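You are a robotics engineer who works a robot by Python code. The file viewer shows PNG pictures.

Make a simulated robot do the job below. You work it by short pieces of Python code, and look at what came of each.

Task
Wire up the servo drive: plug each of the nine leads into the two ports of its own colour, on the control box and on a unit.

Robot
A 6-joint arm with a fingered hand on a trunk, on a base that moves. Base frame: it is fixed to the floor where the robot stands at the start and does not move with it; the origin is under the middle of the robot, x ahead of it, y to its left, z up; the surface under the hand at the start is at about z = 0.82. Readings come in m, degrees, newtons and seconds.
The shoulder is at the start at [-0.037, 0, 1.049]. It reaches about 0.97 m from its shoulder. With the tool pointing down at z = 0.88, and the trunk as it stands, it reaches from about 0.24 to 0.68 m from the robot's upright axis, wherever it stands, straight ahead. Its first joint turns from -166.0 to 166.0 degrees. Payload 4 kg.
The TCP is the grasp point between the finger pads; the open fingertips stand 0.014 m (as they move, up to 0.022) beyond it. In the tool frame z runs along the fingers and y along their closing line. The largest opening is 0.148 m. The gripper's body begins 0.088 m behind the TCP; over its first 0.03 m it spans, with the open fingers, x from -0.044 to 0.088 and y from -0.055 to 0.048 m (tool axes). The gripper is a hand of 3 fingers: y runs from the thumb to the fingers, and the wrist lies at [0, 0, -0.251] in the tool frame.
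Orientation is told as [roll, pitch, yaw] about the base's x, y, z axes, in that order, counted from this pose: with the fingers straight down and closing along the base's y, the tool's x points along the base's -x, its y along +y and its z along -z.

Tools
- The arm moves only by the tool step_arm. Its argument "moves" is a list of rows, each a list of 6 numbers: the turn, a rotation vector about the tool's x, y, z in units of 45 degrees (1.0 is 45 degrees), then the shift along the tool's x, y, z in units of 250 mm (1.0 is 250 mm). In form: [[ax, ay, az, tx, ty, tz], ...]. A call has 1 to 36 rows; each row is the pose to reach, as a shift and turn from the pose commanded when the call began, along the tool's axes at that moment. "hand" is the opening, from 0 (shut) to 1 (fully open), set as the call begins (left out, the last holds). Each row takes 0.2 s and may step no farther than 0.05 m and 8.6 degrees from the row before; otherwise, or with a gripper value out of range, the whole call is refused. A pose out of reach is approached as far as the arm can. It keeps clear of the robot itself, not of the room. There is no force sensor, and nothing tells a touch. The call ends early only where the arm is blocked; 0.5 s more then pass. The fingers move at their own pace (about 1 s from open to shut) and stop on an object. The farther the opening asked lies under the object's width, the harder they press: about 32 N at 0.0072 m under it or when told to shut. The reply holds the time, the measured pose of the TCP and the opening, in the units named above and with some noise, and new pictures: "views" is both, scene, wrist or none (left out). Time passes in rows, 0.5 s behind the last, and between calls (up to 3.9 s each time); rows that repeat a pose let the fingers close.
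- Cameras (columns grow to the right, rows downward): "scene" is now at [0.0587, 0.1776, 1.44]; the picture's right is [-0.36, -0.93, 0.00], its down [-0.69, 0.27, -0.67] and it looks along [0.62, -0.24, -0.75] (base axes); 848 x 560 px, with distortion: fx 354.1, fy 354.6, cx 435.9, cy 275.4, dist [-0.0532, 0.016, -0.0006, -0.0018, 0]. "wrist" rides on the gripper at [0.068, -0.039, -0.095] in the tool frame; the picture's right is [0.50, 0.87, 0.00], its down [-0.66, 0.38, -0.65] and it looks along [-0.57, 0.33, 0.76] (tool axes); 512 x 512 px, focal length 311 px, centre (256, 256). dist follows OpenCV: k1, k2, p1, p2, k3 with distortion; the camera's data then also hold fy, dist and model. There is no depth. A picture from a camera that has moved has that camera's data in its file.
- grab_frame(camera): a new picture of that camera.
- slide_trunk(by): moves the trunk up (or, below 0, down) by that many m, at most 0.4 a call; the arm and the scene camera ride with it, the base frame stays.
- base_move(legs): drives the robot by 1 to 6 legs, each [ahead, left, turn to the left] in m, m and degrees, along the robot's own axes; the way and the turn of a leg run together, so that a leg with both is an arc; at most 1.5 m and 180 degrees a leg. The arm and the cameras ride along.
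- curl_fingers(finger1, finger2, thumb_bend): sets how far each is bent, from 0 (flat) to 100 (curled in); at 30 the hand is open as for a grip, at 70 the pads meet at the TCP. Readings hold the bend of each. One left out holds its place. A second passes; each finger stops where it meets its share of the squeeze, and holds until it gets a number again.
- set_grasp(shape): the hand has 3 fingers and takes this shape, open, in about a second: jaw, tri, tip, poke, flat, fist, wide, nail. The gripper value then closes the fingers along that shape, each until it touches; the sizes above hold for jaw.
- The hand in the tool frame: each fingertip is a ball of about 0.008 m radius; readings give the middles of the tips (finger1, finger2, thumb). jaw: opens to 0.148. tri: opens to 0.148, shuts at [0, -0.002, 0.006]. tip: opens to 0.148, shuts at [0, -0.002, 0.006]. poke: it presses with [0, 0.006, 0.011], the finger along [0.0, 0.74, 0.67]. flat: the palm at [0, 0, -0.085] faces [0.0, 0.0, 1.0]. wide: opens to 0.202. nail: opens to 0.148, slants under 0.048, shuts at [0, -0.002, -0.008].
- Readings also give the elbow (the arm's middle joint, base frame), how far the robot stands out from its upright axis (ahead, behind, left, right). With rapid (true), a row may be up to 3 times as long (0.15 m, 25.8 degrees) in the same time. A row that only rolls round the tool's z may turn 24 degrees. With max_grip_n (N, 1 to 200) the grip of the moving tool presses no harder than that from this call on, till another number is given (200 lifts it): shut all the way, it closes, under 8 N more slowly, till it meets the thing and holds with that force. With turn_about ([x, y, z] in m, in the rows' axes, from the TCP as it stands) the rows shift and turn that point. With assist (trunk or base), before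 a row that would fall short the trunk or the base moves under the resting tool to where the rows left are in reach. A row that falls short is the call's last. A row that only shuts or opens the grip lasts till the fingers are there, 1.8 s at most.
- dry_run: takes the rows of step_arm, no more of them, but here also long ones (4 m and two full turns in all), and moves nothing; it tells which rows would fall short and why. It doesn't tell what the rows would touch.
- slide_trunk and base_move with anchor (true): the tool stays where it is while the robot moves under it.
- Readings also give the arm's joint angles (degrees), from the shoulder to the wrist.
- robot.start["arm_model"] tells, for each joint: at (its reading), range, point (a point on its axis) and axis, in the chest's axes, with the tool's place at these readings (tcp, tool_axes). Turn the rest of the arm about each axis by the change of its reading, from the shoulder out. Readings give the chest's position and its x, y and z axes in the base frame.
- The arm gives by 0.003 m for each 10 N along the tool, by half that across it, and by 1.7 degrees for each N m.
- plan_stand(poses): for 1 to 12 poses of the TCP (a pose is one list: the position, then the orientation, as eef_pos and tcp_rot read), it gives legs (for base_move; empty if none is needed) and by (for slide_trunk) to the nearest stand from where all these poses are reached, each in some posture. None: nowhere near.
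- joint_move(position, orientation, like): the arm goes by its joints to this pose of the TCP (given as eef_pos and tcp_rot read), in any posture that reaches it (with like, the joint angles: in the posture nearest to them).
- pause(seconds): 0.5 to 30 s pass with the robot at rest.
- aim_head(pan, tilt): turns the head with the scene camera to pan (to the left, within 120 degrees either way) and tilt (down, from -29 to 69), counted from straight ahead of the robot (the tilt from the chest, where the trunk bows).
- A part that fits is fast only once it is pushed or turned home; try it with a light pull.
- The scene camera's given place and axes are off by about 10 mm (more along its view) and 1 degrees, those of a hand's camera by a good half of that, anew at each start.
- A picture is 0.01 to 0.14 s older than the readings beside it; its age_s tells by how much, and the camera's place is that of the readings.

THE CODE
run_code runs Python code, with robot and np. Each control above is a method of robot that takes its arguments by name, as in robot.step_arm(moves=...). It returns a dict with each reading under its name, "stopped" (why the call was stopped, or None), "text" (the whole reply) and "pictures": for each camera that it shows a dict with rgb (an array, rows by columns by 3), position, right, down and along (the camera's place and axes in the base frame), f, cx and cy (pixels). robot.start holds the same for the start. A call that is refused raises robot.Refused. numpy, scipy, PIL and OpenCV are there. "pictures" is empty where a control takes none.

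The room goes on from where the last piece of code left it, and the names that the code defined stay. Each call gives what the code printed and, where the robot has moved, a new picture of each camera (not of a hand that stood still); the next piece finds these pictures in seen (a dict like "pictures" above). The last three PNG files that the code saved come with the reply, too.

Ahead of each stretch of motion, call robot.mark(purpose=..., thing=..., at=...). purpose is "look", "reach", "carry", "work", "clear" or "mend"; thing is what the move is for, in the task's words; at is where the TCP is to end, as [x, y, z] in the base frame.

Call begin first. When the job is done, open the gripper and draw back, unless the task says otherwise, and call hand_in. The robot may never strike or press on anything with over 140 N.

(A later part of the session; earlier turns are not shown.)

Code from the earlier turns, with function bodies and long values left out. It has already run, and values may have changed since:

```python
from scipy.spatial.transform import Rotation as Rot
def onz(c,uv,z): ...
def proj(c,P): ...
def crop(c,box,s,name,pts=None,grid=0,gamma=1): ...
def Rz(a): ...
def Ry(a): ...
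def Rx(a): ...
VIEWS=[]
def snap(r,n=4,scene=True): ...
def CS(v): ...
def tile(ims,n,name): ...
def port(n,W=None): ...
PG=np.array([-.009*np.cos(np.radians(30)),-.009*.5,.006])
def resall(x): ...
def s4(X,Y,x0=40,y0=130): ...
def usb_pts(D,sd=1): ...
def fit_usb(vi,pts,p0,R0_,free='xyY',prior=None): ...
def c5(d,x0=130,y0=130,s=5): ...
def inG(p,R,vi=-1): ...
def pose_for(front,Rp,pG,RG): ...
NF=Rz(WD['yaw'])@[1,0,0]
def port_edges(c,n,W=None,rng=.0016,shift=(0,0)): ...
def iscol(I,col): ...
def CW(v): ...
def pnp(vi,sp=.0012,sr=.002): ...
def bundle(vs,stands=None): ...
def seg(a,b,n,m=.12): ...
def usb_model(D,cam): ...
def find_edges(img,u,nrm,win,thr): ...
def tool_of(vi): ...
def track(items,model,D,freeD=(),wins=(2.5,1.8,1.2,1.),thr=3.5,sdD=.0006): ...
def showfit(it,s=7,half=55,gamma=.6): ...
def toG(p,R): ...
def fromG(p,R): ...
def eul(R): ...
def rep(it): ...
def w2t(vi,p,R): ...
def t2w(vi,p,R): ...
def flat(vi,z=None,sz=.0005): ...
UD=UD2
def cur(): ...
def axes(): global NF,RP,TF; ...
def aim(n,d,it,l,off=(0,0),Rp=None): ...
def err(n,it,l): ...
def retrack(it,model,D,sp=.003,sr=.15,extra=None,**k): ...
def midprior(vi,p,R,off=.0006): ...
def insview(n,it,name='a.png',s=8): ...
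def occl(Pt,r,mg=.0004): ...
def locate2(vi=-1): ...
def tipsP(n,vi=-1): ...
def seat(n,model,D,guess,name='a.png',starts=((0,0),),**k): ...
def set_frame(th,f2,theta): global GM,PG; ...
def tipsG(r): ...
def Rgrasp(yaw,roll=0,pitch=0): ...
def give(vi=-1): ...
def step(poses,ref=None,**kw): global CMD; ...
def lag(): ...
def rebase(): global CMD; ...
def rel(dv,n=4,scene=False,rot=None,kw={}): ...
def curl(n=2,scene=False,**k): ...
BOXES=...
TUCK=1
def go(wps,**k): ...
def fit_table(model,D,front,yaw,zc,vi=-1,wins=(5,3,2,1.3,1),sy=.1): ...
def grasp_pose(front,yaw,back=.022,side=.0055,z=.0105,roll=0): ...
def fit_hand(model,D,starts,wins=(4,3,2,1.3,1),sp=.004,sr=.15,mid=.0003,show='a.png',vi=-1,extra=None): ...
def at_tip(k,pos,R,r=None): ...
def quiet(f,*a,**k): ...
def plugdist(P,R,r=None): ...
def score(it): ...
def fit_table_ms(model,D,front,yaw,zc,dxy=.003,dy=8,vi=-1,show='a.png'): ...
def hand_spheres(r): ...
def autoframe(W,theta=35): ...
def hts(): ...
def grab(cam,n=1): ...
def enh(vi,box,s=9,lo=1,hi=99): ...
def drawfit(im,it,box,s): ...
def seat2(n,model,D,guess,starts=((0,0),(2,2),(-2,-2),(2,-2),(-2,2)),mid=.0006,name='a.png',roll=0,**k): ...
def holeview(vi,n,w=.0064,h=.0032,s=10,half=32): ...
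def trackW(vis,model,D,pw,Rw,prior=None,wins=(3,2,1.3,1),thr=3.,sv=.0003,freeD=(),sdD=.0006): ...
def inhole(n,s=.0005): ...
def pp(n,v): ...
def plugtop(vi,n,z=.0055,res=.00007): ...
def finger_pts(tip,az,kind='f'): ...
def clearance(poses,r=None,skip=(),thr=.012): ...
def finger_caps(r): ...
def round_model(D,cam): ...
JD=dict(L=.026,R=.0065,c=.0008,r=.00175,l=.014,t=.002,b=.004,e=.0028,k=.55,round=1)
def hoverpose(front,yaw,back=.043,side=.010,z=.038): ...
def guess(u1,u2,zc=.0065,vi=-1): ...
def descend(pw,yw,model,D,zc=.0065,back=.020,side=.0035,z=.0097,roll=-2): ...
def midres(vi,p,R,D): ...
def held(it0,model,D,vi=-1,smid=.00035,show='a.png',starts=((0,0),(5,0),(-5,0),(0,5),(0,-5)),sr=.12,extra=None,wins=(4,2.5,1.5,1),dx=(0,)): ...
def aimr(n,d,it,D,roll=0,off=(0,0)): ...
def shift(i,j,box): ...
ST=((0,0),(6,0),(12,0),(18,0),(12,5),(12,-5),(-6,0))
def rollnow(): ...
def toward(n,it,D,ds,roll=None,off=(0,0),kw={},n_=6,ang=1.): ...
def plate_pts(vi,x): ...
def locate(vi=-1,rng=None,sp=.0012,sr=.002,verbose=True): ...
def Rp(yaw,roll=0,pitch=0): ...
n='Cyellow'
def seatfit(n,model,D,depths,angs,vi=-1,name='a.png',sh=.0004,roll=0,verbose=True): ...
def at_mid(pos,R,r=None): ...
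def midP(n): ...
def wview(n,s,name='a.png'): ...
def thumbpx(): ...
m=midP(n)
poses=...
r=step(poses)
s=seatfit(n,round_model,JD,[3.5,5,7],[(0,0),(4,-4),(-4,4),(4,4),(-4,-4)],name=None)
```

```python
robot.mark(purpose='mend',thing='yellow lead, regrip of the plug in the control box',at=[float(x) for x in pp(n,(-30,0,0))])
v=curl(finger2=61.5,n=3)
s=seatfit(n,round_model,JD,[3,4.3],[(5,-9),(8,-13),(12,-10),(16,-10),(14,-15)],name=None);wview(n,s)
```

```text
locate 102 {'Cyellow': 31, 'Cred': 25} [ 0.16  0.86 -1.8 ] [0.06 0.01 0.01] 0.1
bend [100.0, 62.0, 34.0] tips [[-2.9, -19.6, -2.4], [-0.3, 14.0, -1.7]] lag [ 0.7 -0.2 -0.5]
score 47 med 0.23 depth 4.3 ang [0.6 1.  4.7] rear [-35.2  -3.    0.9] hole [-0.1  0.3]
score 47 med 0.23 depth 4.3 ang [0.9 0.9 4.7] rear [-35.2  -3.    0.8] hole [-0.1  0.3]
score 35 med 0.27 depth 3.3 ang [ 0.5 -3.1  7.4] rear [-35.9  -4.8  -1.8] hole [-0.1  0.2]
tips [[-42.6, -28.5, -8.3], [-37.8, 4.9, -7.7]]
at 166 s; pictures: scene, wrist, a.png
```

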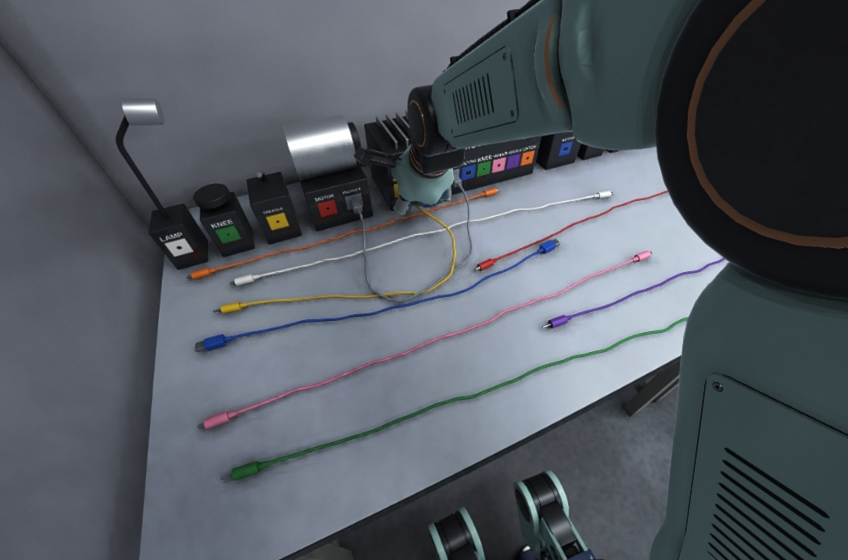

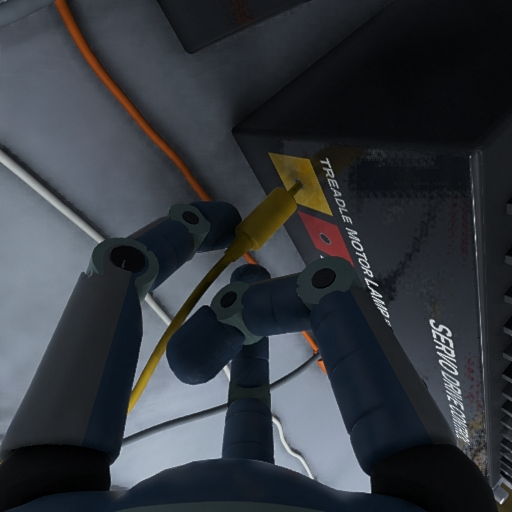

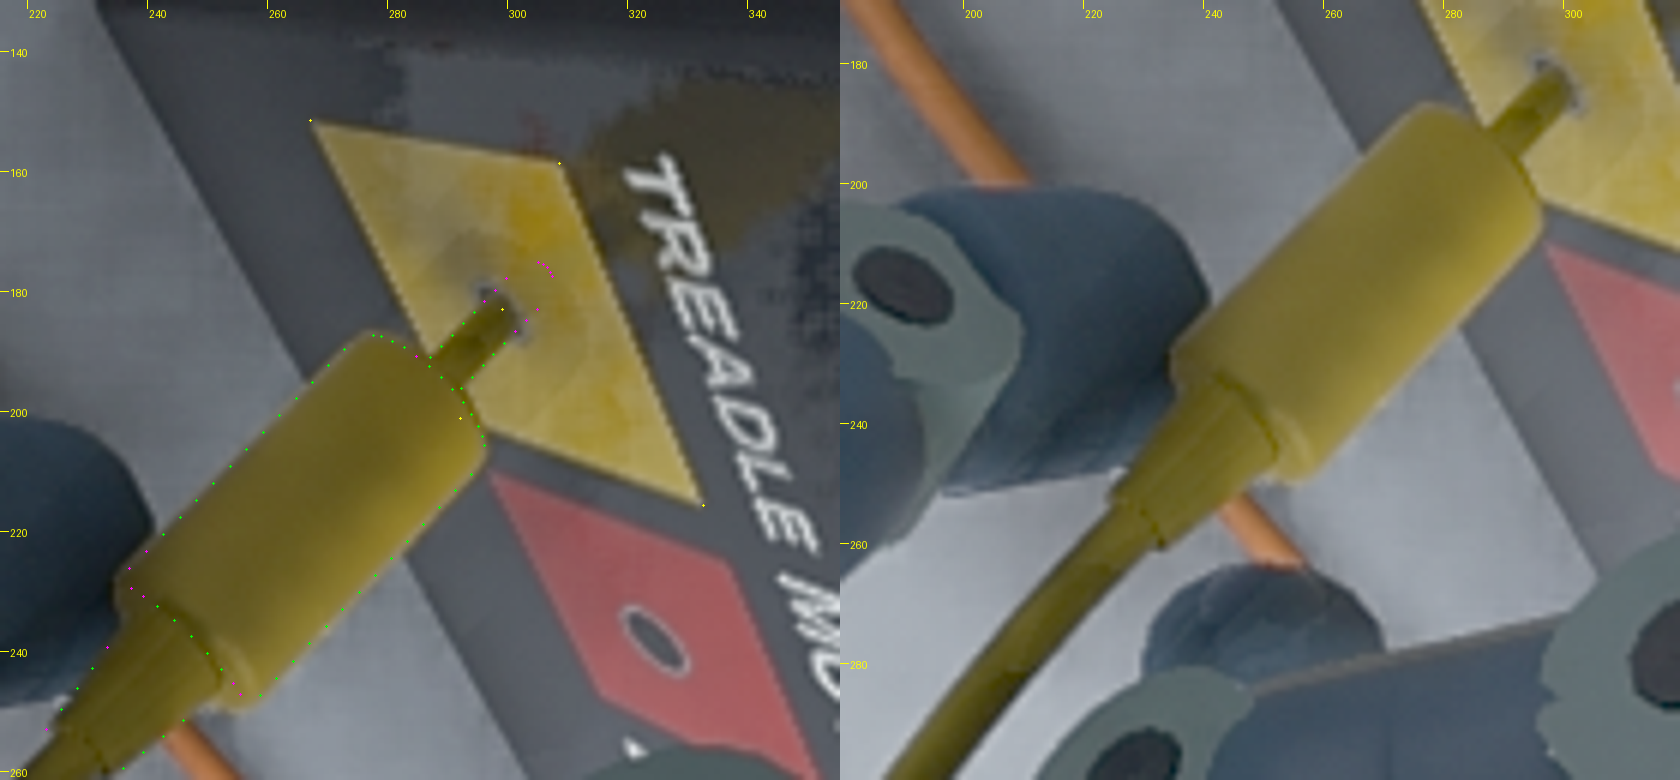

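```python
tile([crop(VIEWS[i]['w'],(175,175,305,300),4.2,None,gamma=.45,grid=20) for i in (57,58,59,63,69,71)],3,'a.png')
def ee(vi,box,s):
    a=VIEWS[vi]['w']['rgb'].astype(float);b=a[box[1]:box[3],box[0]:box[2]];l,h=np.percentile(b,[1,70])
    return crop(np.clip((a-l)/(h-l)*255,0,255).astype('u1'),box,s,None,grid=20)
tile([ee(i,(160,185,290,330),4.2) for i in (77,78,79,82,55,32)],3,'b.png')
```

```text
at 166 s; pictures: a.png, b.png
```

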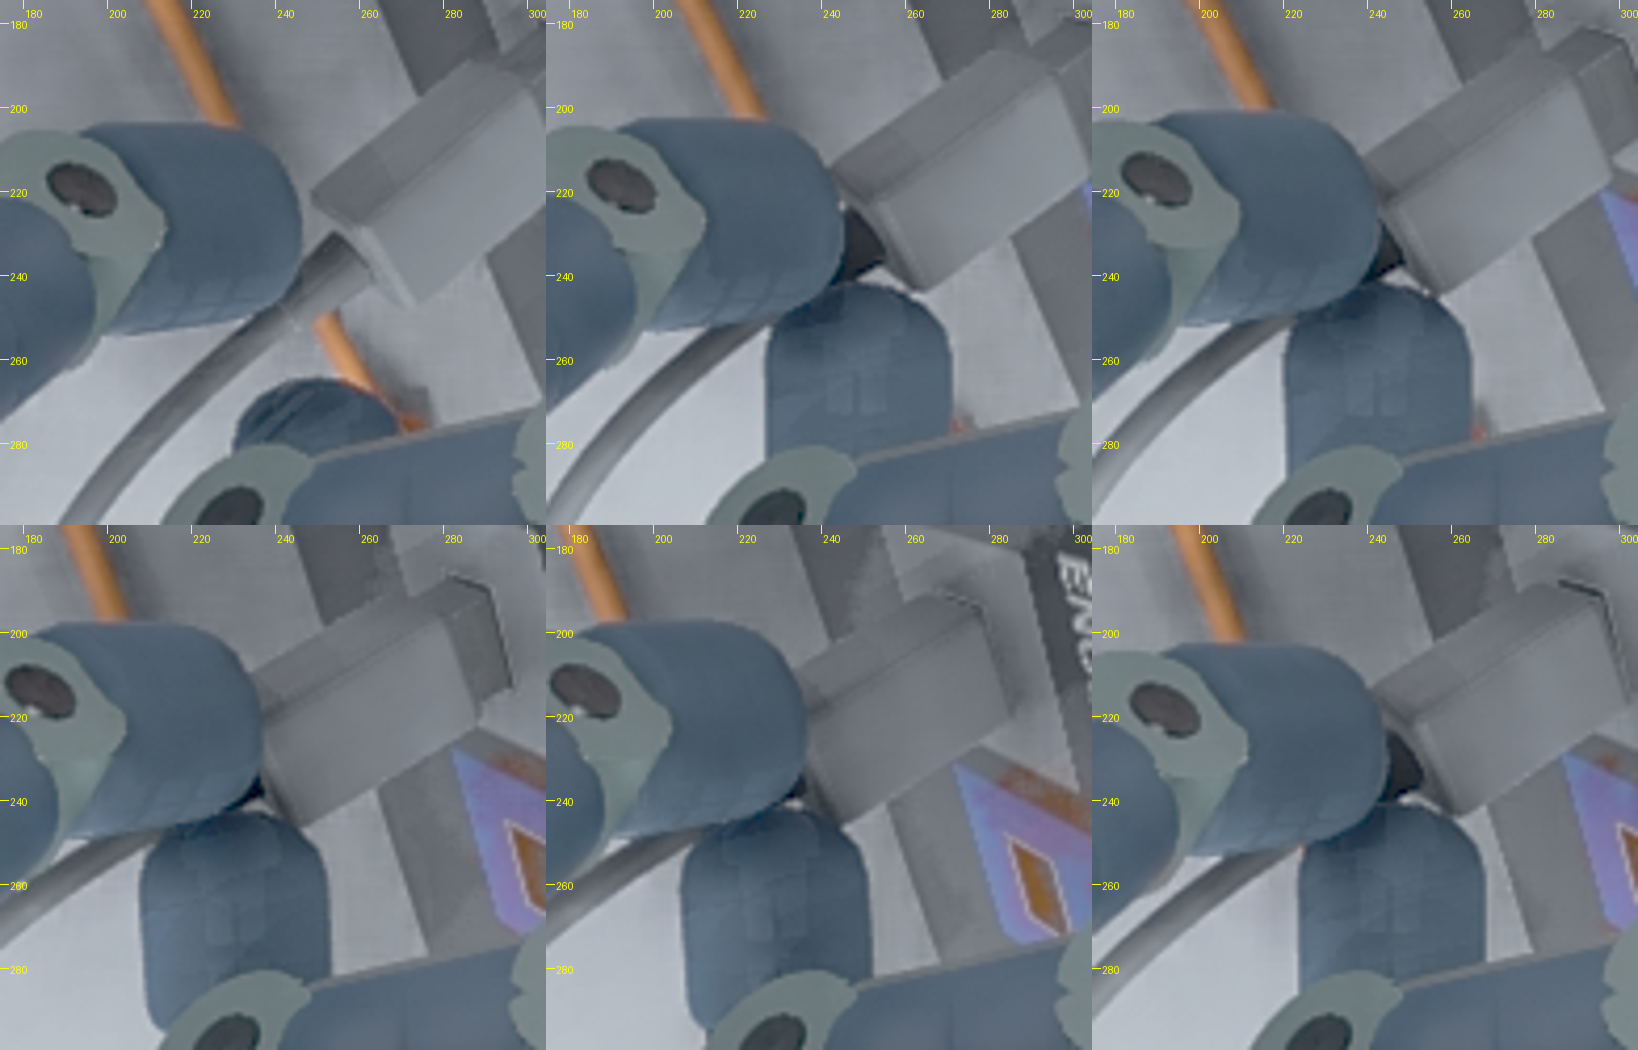

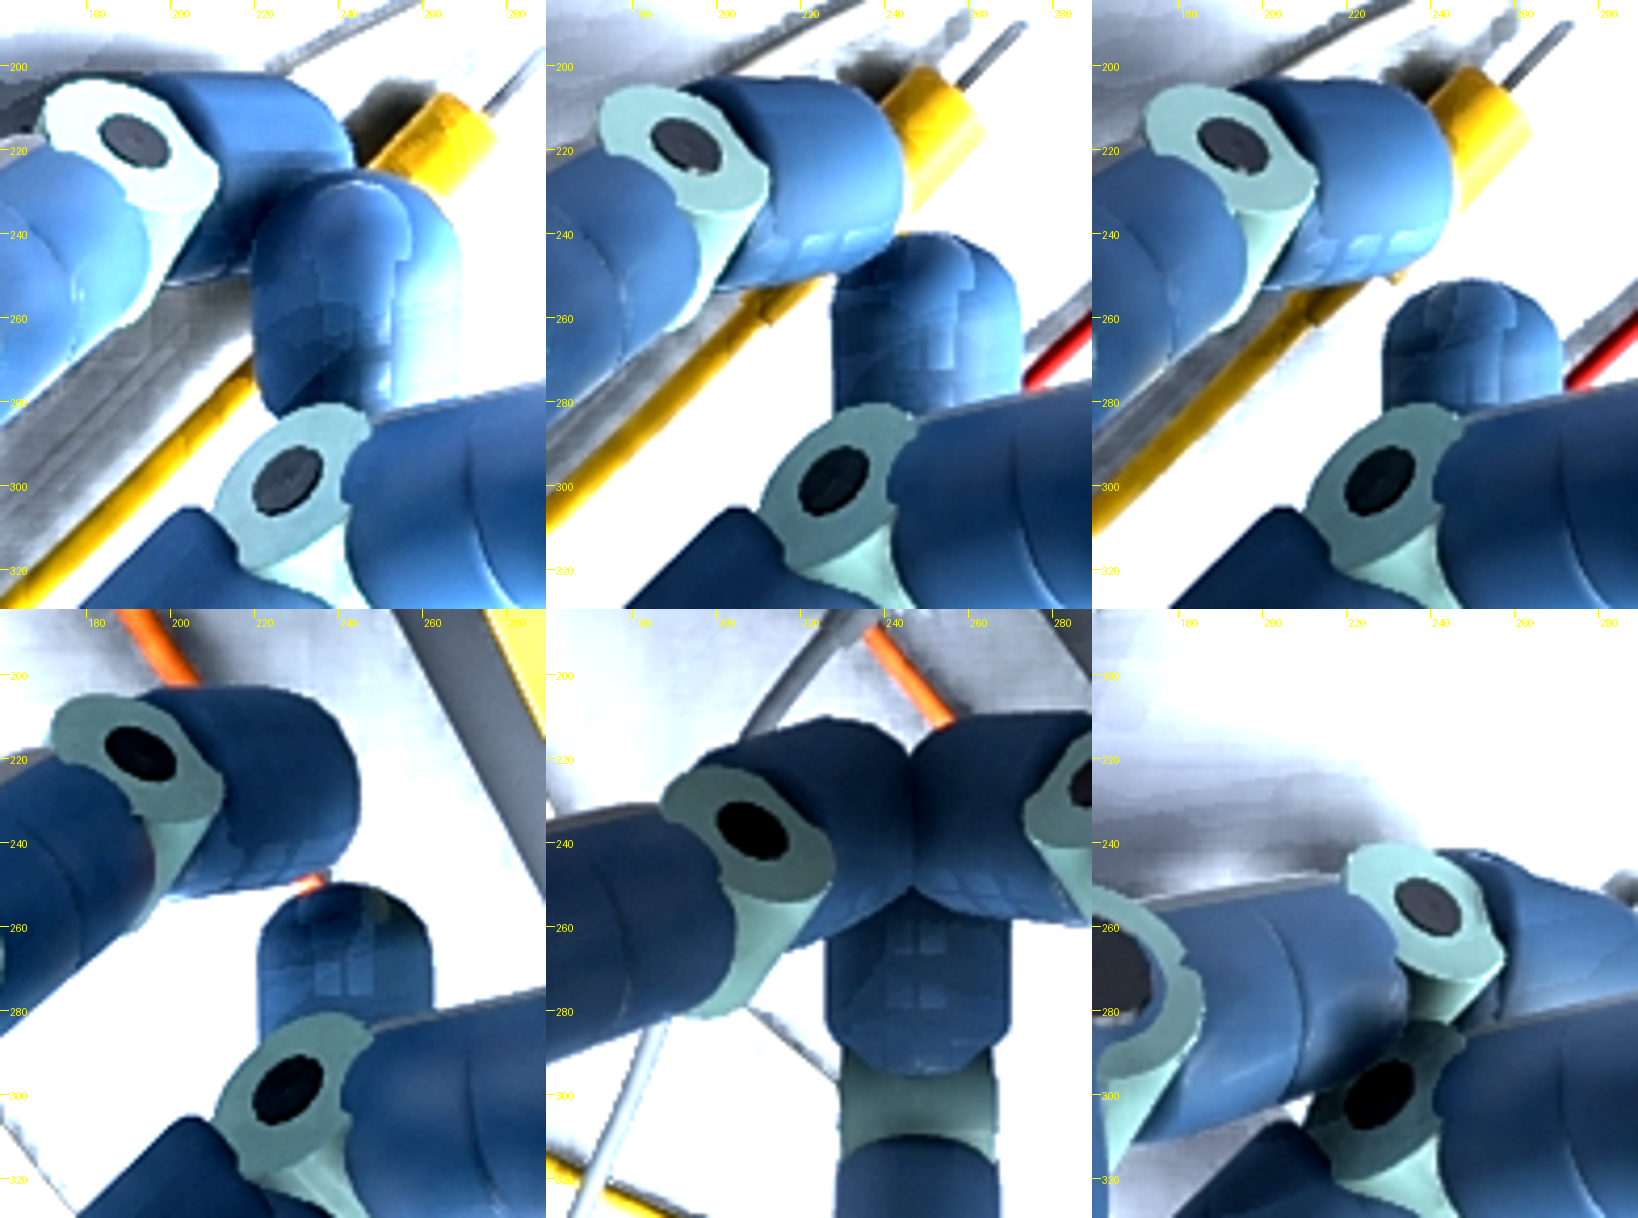

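```python
poses=[at_tip(2,pp(n,d),Rp(y)) for d,y in [((-37.5,7,-7.5),-4),((-36,9.5,-7),-3),((-33,9.7,-6.5),-2),((-30.5,9.5,-6.2),-2)]]
clearance(poses);r=step(poses);v=snap(r,6,False);locate();print('lag',lag(),thumbpx())
s=seatfit(n,round_model,JD,[3,4.3],[(2,-5),(5,-9),(8,-13),(12,-10),(16,-10),(14,-15)],name=None);wview(n,s)
```

```text
clearance mm: {}
locate 103 {'Cyellow': 31, 'Cred': 16, 'Ugrey': 10} [ 0.63 -0.26  0.16] [ 0.03  0.05 -0.01] 0.06
lag [ 0.8  0.6 -0.9] (array([-2.375, -1.375]), 0.91)
score 17 med 0.18 depth 2.6 ang [ -0.3 -11.5  13.4] rear [-35.2  -8.4  -7.3] hole [-0.  0.]
score 16 med 0.28 depth 3.5 ang [ 0.4 -9.6 12. ] rear [-34.7  -7.4  -6. ] hole [-0.  0.]
score 16 med 0.33 depth 3.5 ang [ 0.  -9.5 11.9] rear [-34.7  -7.3  -5.9] hole [0. 0.]
tips [[-34.5, -22.9, -7.2], [-30.7, 8.9, -6.5]]
at 167 s; pictures: scene, wrist, a.png
```

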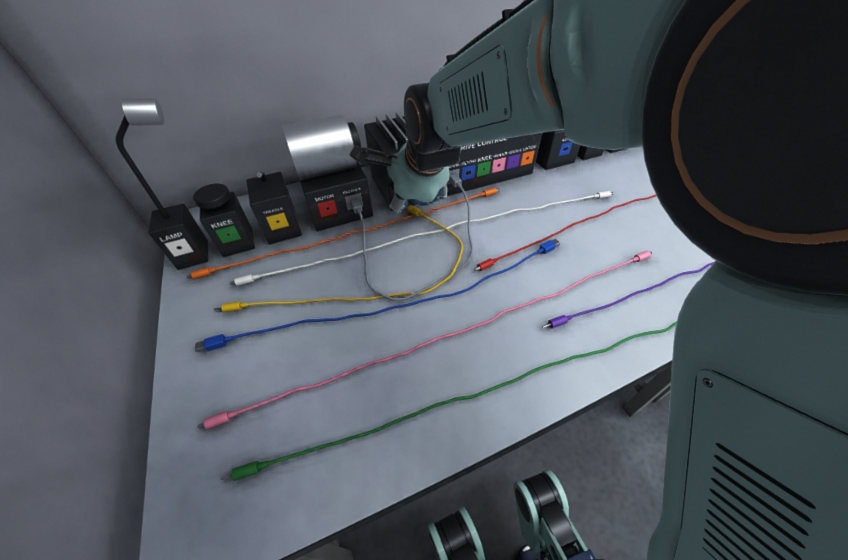

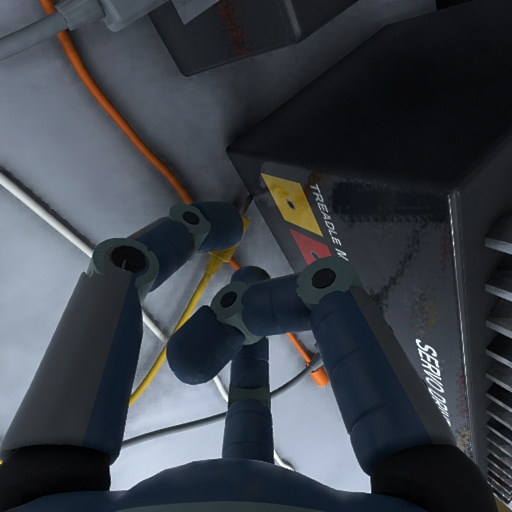

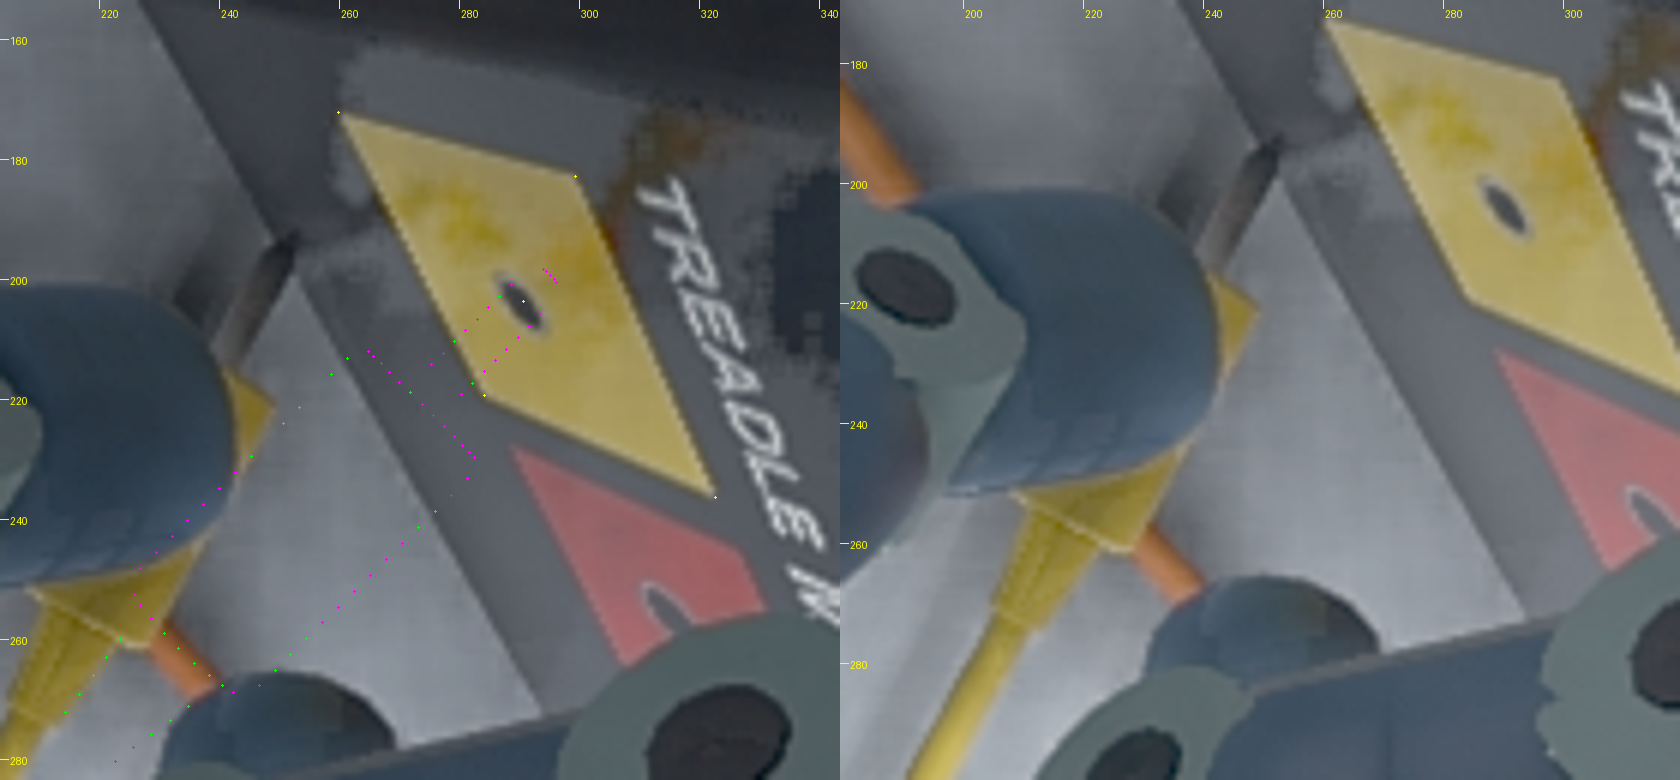

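```python
def f2px(vi,row=268):
    a=VIEWS[vi]['w']['rgb'].astype(float)[row-2:row+3].mean(0);g=np.abs(np.diff(a[:,0]));xs=np.arange(511)+.5
    l=200+np.argmax(g[200:236]);r=248+np.argmax(g[248:280]);return xs[l],xs[r]
ACTIVE=['Cgrey']
for i in (57,58,59,60,61,62,63,65,66,67,68,69,70,71,73,74):
    locate(i,verbose=False)
    it=quiet(seatfit,'Cgrey',usb_model,UD,[4,6,8,10,12],[(0,0)],vi=i,name=None)
    print(i,'depth %.1f sc %.0f'%(it['depth'],it['sc']),eul(RP.T@it['Rw']),'f2px',f2px(i),'thumb',shift(80,i,(180,209,207,230))[0])
ACTIVE=['Cyellow']
print([(i,f2px(i)) for i in (80,81,82,85,86,87,88,89,90,91,92,95,99,100,101)])
```

```text
57 depth 3.5 sc 54 [-0.3  2.1  1.6] f2px (np.float64(235.5), np.float64(276.5)) thumb [0.875 0.5  ]
58 depth 3.8 sc 56 [ 6.3  0.6 -1.8] f2px (np.float64(226.5), np.float64(271.5)) thumb [-0.5  -0.25]
59 depth 5.2 sc 53 [ 6.   0.7 -2. ] f2px (np.float64(220.5), np.float64(265.5)) thumb [-3.375 -1.875]
60 depth 5.6 sc 48 [ 6.3 -0.8 -1.9] f2px (np.float64(211.5), np.float64(257.5)) thumb [-7.   -3.75]
61 depth 5.9 sc 47 [ 5.7 -1.4 -0.3] f2px (np.float64(211.5), np.float64(256.5)) thumb [-7.375 -4.   ]
62 depth 5.8 sc 46 [ 0.1 -0.5 -0.2] f2px (np.float64(211.5), np.float64(256.5)) thumb [-7.5 -4. ]
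63 depth 6.1 sc 47 [-0.9  2.7  0. ] f2px (np.float64(207.5), np.float64(253.5)) thumb [-9. -5.]
65 depth 6.3 sc 46 [-0.7  1.4 -0.5] f2px (np.float64(211.5), np.float64(256.5)) thumb [-5.75  -3.125]
66 depth 6.4 sc 44 [-0.3 -0.5  0.5] f2px (np.float64(209.5), np.float64(254.5)) thumb [-7.375 -4.   ]
67 depth 6.1 sc 48 [-0.9  2.5  1.6] f2px (np.float64(208.5), np.float64(254.5)) thumb [-10.     -5.375]
68 depth 9.7 sc 36 [-0.7  3.5  1.5] f2px (np.float64(208.5), np.float64(254.5)) thumb [-8.25 -4.5 ]
69 depth 11.4 sc 39 [-0.   5.3 -0.1] f2px (np.float64(206.5), np.float64(252.5)) thumb [-9.25  -5.125]
70 depth 11.8 sc 37 [-0.5  1.8 -0.3] f2px (np.float64(204.5), np.float64(250.5)) thumb [-10.   -5.5]
71 depth 11.1 sc 44 [-0.7  2.4  2.3] f2px (np.float64(223.5), np.float64(268.5)) thumb [-1.375 -0.625]
73 depth 11.6 sc 38 [-0.3  0.8 -0.9] f2px (np.float64(208.5), np.float64(254.5)) thumb [-7.25  -3.875]
74 depth 11.1 sc 44 [-0.8  4.4  0.7] f2px (np.float64(234.5), np.float64(275.5)) thumb [-1.625 -0.75 ]
[(80, (np.float64(232.5), np.float64(267.5))), (81, (np.float64(231.5), np.float64(270.5))), (82, (np.float64(220.5), np.float64(262.5))), (85, (np.float64(230.5), np.float64(264.5))), (86, (np.float64(231.5), np.float64(272.5))), (87, (np.float64(228.5), np.float64(270.5))), (88, (np.float64(229.5), np.float64(271.5))), (89, (np.float64(229.5), np.float64(271.5))), (90, (np.float64(226.5), np.float64(268.5))), (91, (np.float64(200.5), np.float64(267.5))), (92, (np.float64(204.5), np.float64(264.5))), (95, (np.float64(224.5), np.float64(270.5))), (99, (np.float64(227.5), np.float64(272.5))), (100, (np.float64(226.5), np.float64(272.5))), (101, (np.float64(228.5), np.float64(273.5)))]
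at 167 s; pictures: none, as the robot has not moved
```

```python
print(TUCK,BOXES)
f,y=guess((240,215),(252,194),.008)
pw,yw,it=fit_table_ms(round_model,JD,f,y,.008,dxy=.002,dy=5,show=None)
it=retrack(it,round_model,JD,sp=.004,sr=.2,extra=lambda vi,p,R:[(Rot.from_matrix(it['R'].T@R).as_rotvec()[0])/.01]);a,b=t2w(it['vi'],it['p'],it['R']);print(a,eul(b),(a+b[:,0]*JD['l']-port(n))@RP*1000)
tile([showfit(it,s=6,half=60)]+[crop(VIEWS[i]['w'],(120,170,320,340),3.6,None,gamma=.5,grid=20) for i in (20,30,42)],2,'a.png')
```

```text
1 [((0, 0.455, 0), (0.12, 0.505, 0.083)), ((0, 0.383, 0), (0.12, 0.433, 0.083)), ((0, 0.298, 0), (0.12, 0.357, 0.087)), ((0, 0.164, 0), (0.12, 0.272, 0.083)), ((0, -0.2, 0), (0.12, 0.128, 0.116)), ((0, -0.317, 0), (0.12, -0.237, 0.087)), ((0, -0.4, 0), (0.12, -0.345, 0.083)), ((0, -0.485, 0), (0.12, -0.43, 0.083)), ((0, -0.573, 0), (0.12, -0.515, 0.085)), ((0.004, 0.383, 0), (0.06, 0.433, 0.115)), ((0.005, 0.32, 0), (0.05, 0.335, 0.135)), ((0.005, -0.18, 0), (0.15, 0.115, 0.137)), ((0.006, -0.398, 0), (0.06, -0.347, 0.112)), ((0.008, -0.48, 0), (0.06, -0.435, 0.17)), ((0.015, -0.56, 0), (0.05, -0.53, 0.115)), ((0.012, 0.4, 0.215), (0.06, 0.46, 0.265)), ((0.03, 0.46, 0), (0.045, 0.485, 0.24))]
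on table [0.8066 0.0936 0.829 ] 27.4 scores [38, 38, 36, 38, 36, 38, 27] sd [0.1  0.13] 0.3
103 G [ 18.6  -4.2 -32.7] [ 0.2  1.1 26.5] sd [0.3 0.8 1.2] [0.6 2.8 1.8] n 49 med 0.21 tips in plug [[-26.7, -3.9, 29.9], [-10.3, 23.7, 30.9]]
[0.8067 0.0932 0.8285] [-0.   1.1 26.8] [  0.0316  -3.2332 -37.8677]
at 167 s; pictures: a.png
```

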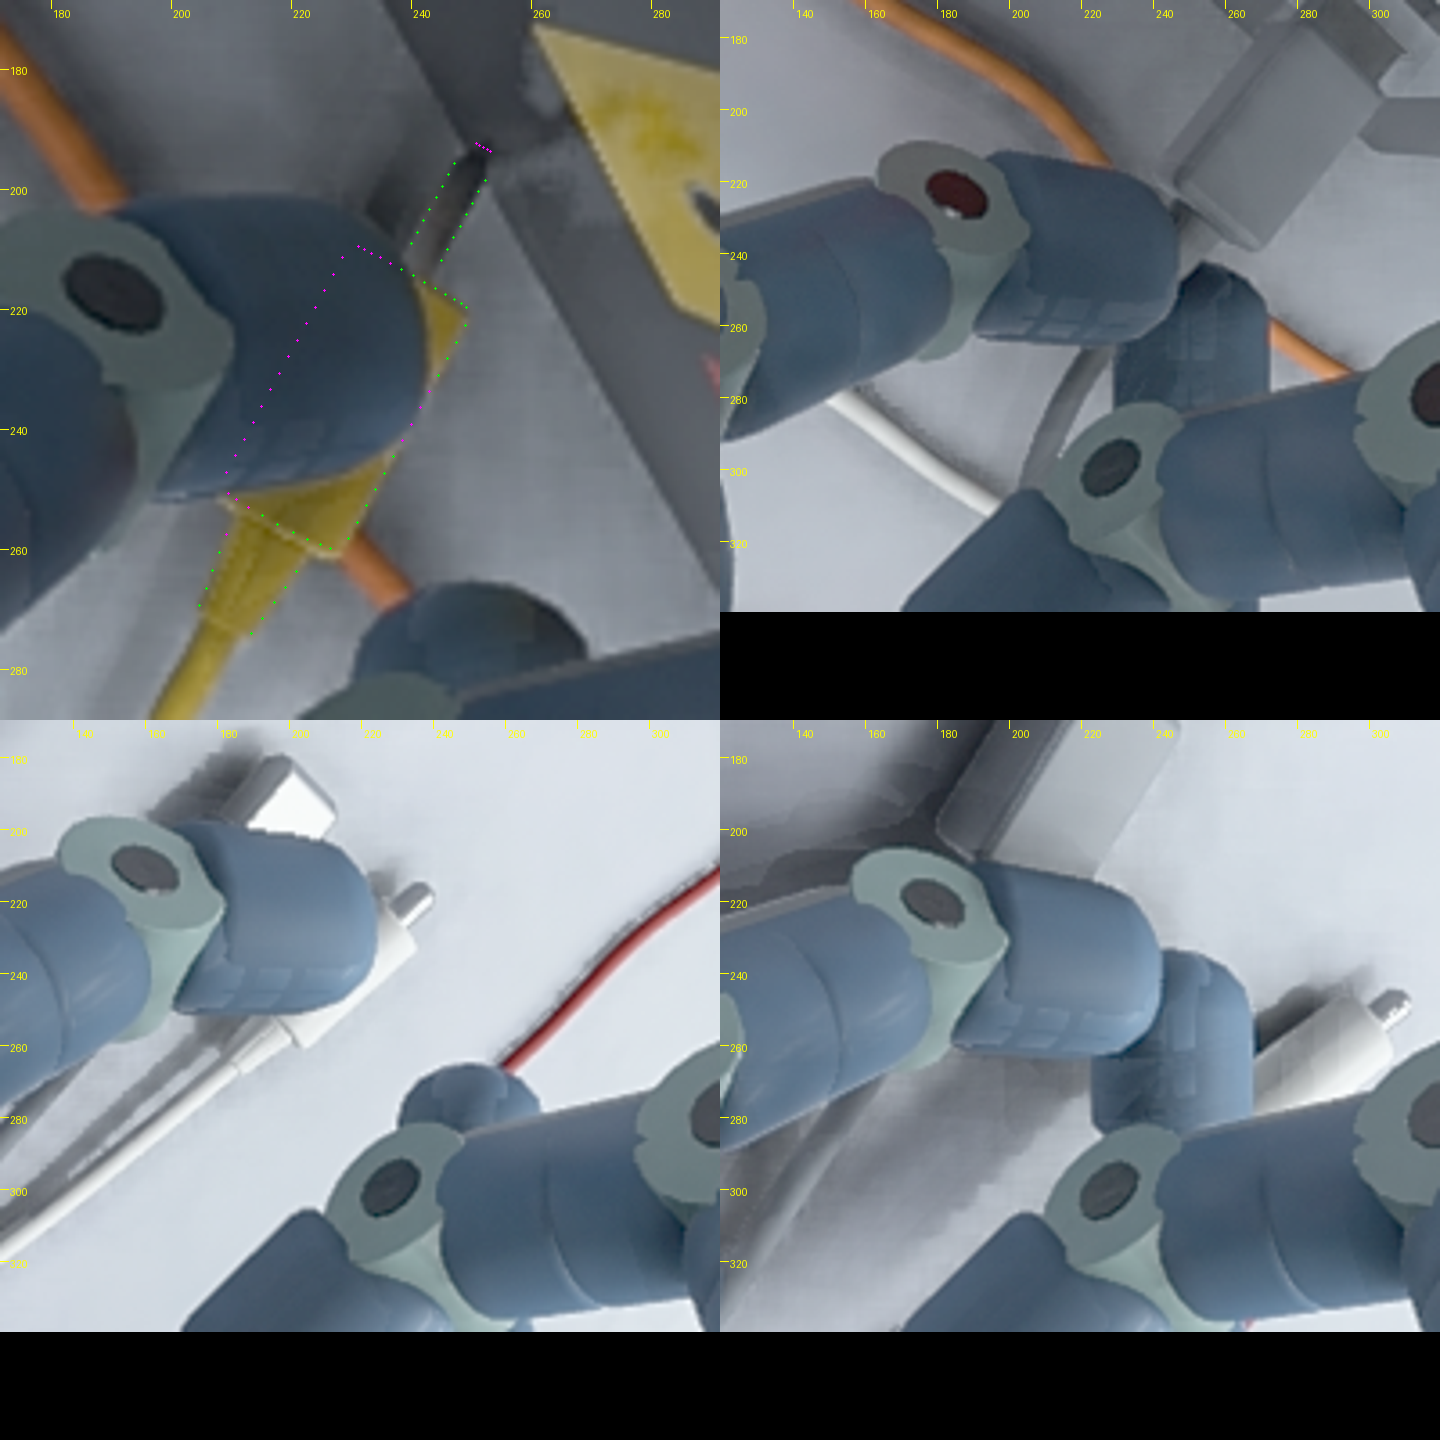

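```python
c=CW(VIEWS[-1]);Wo=onz(c,[(140,140),(170,176),(188,203),(232,262),(238,268),(298,340),(310,365)],.823);print(Wo.round(4))
for zc in (.0065,.0085,.0105):
    f,y=guess((240,215),(252,194),zc);a,b,i_=quiet(fit_table_ms,round_model,JD,f,y,zc,dxy=.001,dy=3,show=None)
    print(zc,a.round(4),b,round(score(i_),1),'tip in',round(1000*(a+Rz(b)[:,0]*JD['l']-port(n))@NF,1),((Wo[2:5]-a)@Rz(b)*1000).round(1)[:,:2].tolist())
sv=grab('scene',8);vv=dict(VIEWS[-1]);vv['s']=sv
cs=CS(vv);u=proj(cs,a);tile([crop(sv,(u[0]-40,u[1]-30,u[0]+40,u[1]+30),10,None,gamma=.6),crop(VIEWS[-1]['w'],(130,130,330,330),3,None,gamma=.5,grid=20)],2,'a.png')
```

```text
[[ 0.7841  0.1511  0.823 ]
 [ 0.7864  0.1307  0.823 ]
 [ 0.7865  0.1142  0.823 ]
 [ 0.7891  0.0678  0.823 ]
 [ 0.7902  0.0614  0.823 ]
 [ 0.7997 -0.032   0.823 ]
 [ 0.7975 -0.069   0.823 ]]
0.0065 [0.807  0.0927 0.8275] 27.5 36.8 tip in 0.2 [[-8.2, 28.6], [-27.4, -13.8], [-29.3, -20.0]]
0.0085 [0.8065 0.0939 0.8295] 27.4 37.7 tip in -0.2 [[-8.4, 27.3], [-27.5, -15.1], [-29.4, -21.3]]
0.0105 [0.806  0.0951 0.8315] 27.7 36.7 tip in -0.7 [[-8.3, 26.0], [-27.7, -16.3], [-29.6, -22.4]]
at 167 s; pictures: a.png
```

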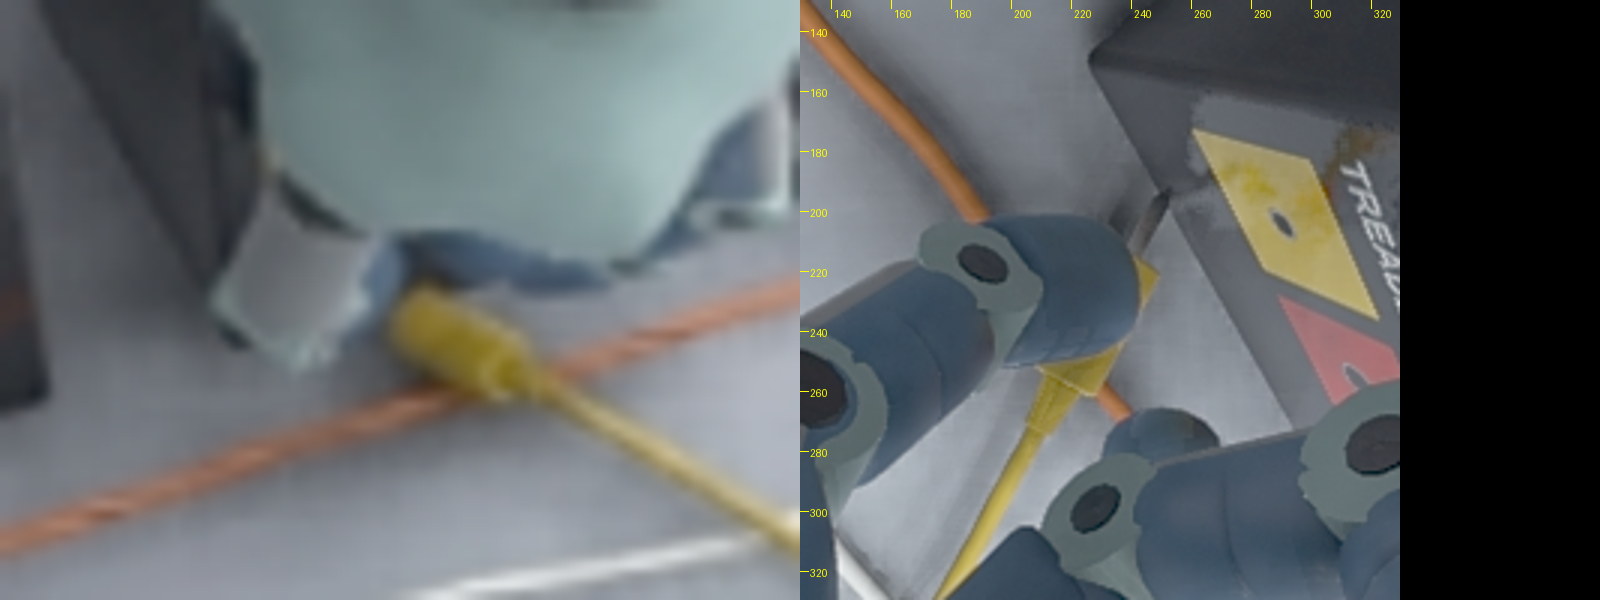

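```python
vi=len(VIEWS)-1
for pt in (0,5,11):
    Rw=Rz(27)@Ry(pt);z0=.0104-.0207*np.sin(np.radians(pt));f,y=guess((240,215),(252,194),z0)
    p,R=w2t(vi,np.r_[f,.821+z0],Rw)
    def pr(q,S,R=R):
        a,b=t2w(vi,q,S);return np.r_[((a-b[:,0]*.0207)[2]-.8314)/.0004,b[2,1]/.01,Rot.from_matrix(R.T@S).as_rotvec()/.2]
    i_=dict(vi=vi,p=p,R=R,prior=pr);track([i_],round_model,JD,wins=(4,3,2,1.3,1));a,b=t2w(vi,i_['p'],i_['R'])
    print(a.round(4),eul(b),round(score(i_),1),'tip',((a+b[:,0]*JD['l']-port(n))@RP*1000).round(1),'pinch',(a-b[:,0]*.02).round(4))
showfit(i_,s=8,half=55,gamma=.5).save('a.png')
```

```text
[0.8056 0.096  0.8331] [-0.  -4.8 30.6] 40.8 tip [ -1.4   0.4 -31.8] pinch [0.7884 0.0859 0.8314]
[0.8062 0.0931 0.8287] [-0.   7.4 23. ] 36.7 tip [ -0.3  -4.2 -39.1] pinch [0.7879 0.0853 0.8312]
[0.8062 0.093  0.8286] [-0.   7.5 22.9] 36.7 tip [ -0.3  -4.3 -39.2] pinch [0.7879 0.0853 0.8312]
at 167 s; pictures: a.png
```

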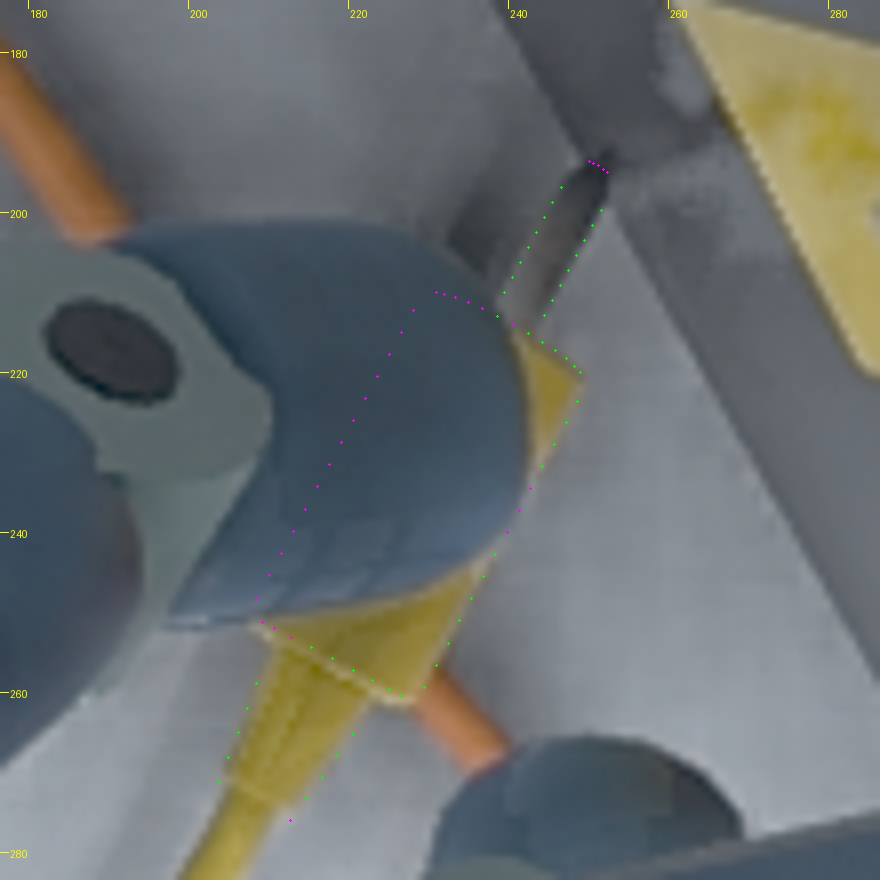

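```python
Pg=np.array([.7879,.0853,.8312])+Rz(22)[:,1]*.0028+Rz(22)[:,0]*-.0003+[0,0,.0012];Rg=Rgrasp(24,-2.5,-6)
robot.mark(purpose='mend',thing='yellow lead, fallen plug',at=[float(x) for x in Pg])
v=go([(Pg+[-.002,0,.017],Rgrasp(17,-2,-4)),(Pg,Rg)],vmax=.014,scene=False,usecmd=False,n=6)
vi=len(VIEWS)-1;pw2,Rw2,its,_=trackW([vi-1,vi],round_model,JD,np.array([.8062,.0928,.8281]),Rz(22)@Ry(9),wins=(3,2,1.3,1),sv=.0004)
print(pw2,eul(Rw2),[round(score(i)) for i in its],hts())
it0=its[1];it0['sd']=np.zeros(6);rep(it0);showfit(it0,s=7,half=60).save('a.png')
```

```text
clearance mm: {'table': (1.5, 'th', 6)}
7 rows; q min [-1.  9. 92.  2. 25.  9.] max [ 4. 14. 98. 23. 36. 52.] end [ 4. 14. 92. 23. 36.  9.] err 0.0
locate 104 {'Cyellow': 23} [ 0.26 -0.08 -0.36] [0.01 0.01 0.01] 0.08
miss mm [-2.1 -1.1  1.4] deg [0.  0.1 0.1] lag [-1.4 -0.5  0.5] tips [[-2.6, -19.5, -2.5], [-0.6, 12.6, -1.6]]
[0.8061 0.0934 0.8289] [ 0.3  6.9 23.9] [36, 54] [11.4 10.8]
104 G [22.9 -2.3 -2.6] [ 2.7  0.8 -0.2] sd [0. 0. 0.] [0. 0. 0.] n 66 med 0.19 tips in plug [[-25.5, -17.3, 0.5], [-23.6, 14.8, -0.0]]
at 169 s; pictures: scene, wrist, a.png
```

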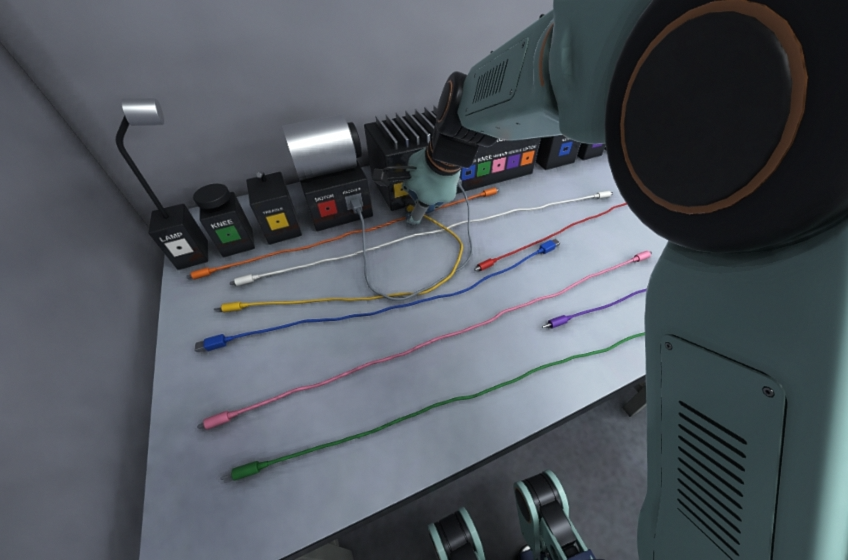

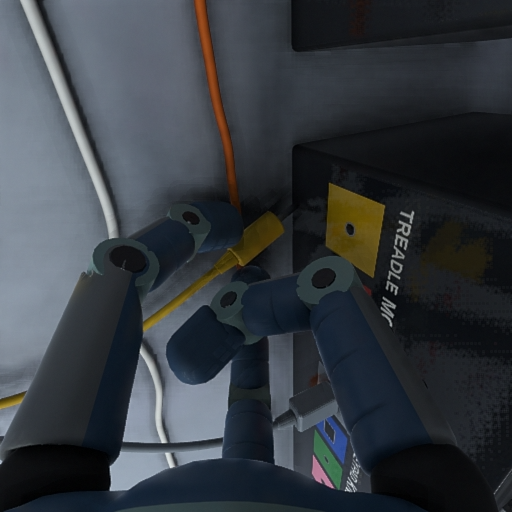

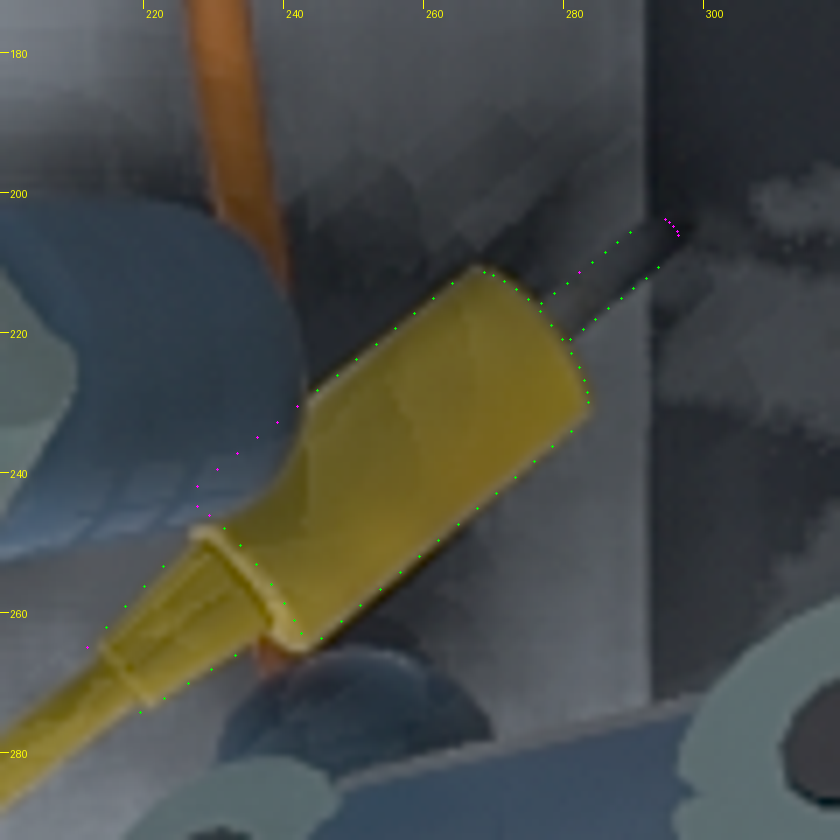

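```python
v=rel([(1,.4,0),(2.2,.9,0)],n=3)
it0=retrack(it0,round_model,JD,sp=.003,sr=.03,wins=(5,3,2,1.2))
v=curl(finger2=69,n=6)
it1=held(it0,round_model,JD,starts=ST);print(thumbpx(),f2px(len(VIEWS)-1),hts())
```

```text
locate 105 {'Cyellow': 22} [-0.3   0.4  -0.76] [ 0.01 -0.01 -0.  ] 0.05
moved [ 2.56  0.61 -0.58] asked [2.2 0.9 0. ] lag [-1.  -0.8 -0.1] tips [[-2.5, -19.2, -2.5], [-0.6, 12.6, -1.6]]
105 G [20.3 -1.2 -1.4] [2.7 0.  1. ] sd [0.3 0.4 0.5] [1.7 0.8 0.7] n 66 med 0.17 tips in plug [[-23.1, -17.6, -0.3], [-20.6, 14.2, -0.9]]
locate 106 {'Cyellow': 22} [ 0.22 -0.1  -0.33] [0.01 0.01 0.01] 0.1
bend [100.0, 65.0, 34.0] tips [[2.6, -11.5, -2.5], [-1.1, 13.6, -1.6]] lag [-0.9 -0.7  0.8]
106 G [21.6  4.8 -2.1] [ 2.7 -2.8 11.1] sd [0.1 0.2 0.3] [0.6 0.7 0.5] n 64 med 0.25 tips in plug [[-21.8, -12.3, 1.3], [-20.5, 13.0, 0.9]]
scores [24, 50, 51, 24, 22, 48, 19] tip G [34.7  7.4 -1.5] mid 0.37
(array([-4.75 , -2.875]), 0.85) (np.float64(231.5), np.float64(273.5)) [10.9 11. ]
at 171 s; pictures: scene, wrist, a.png
```

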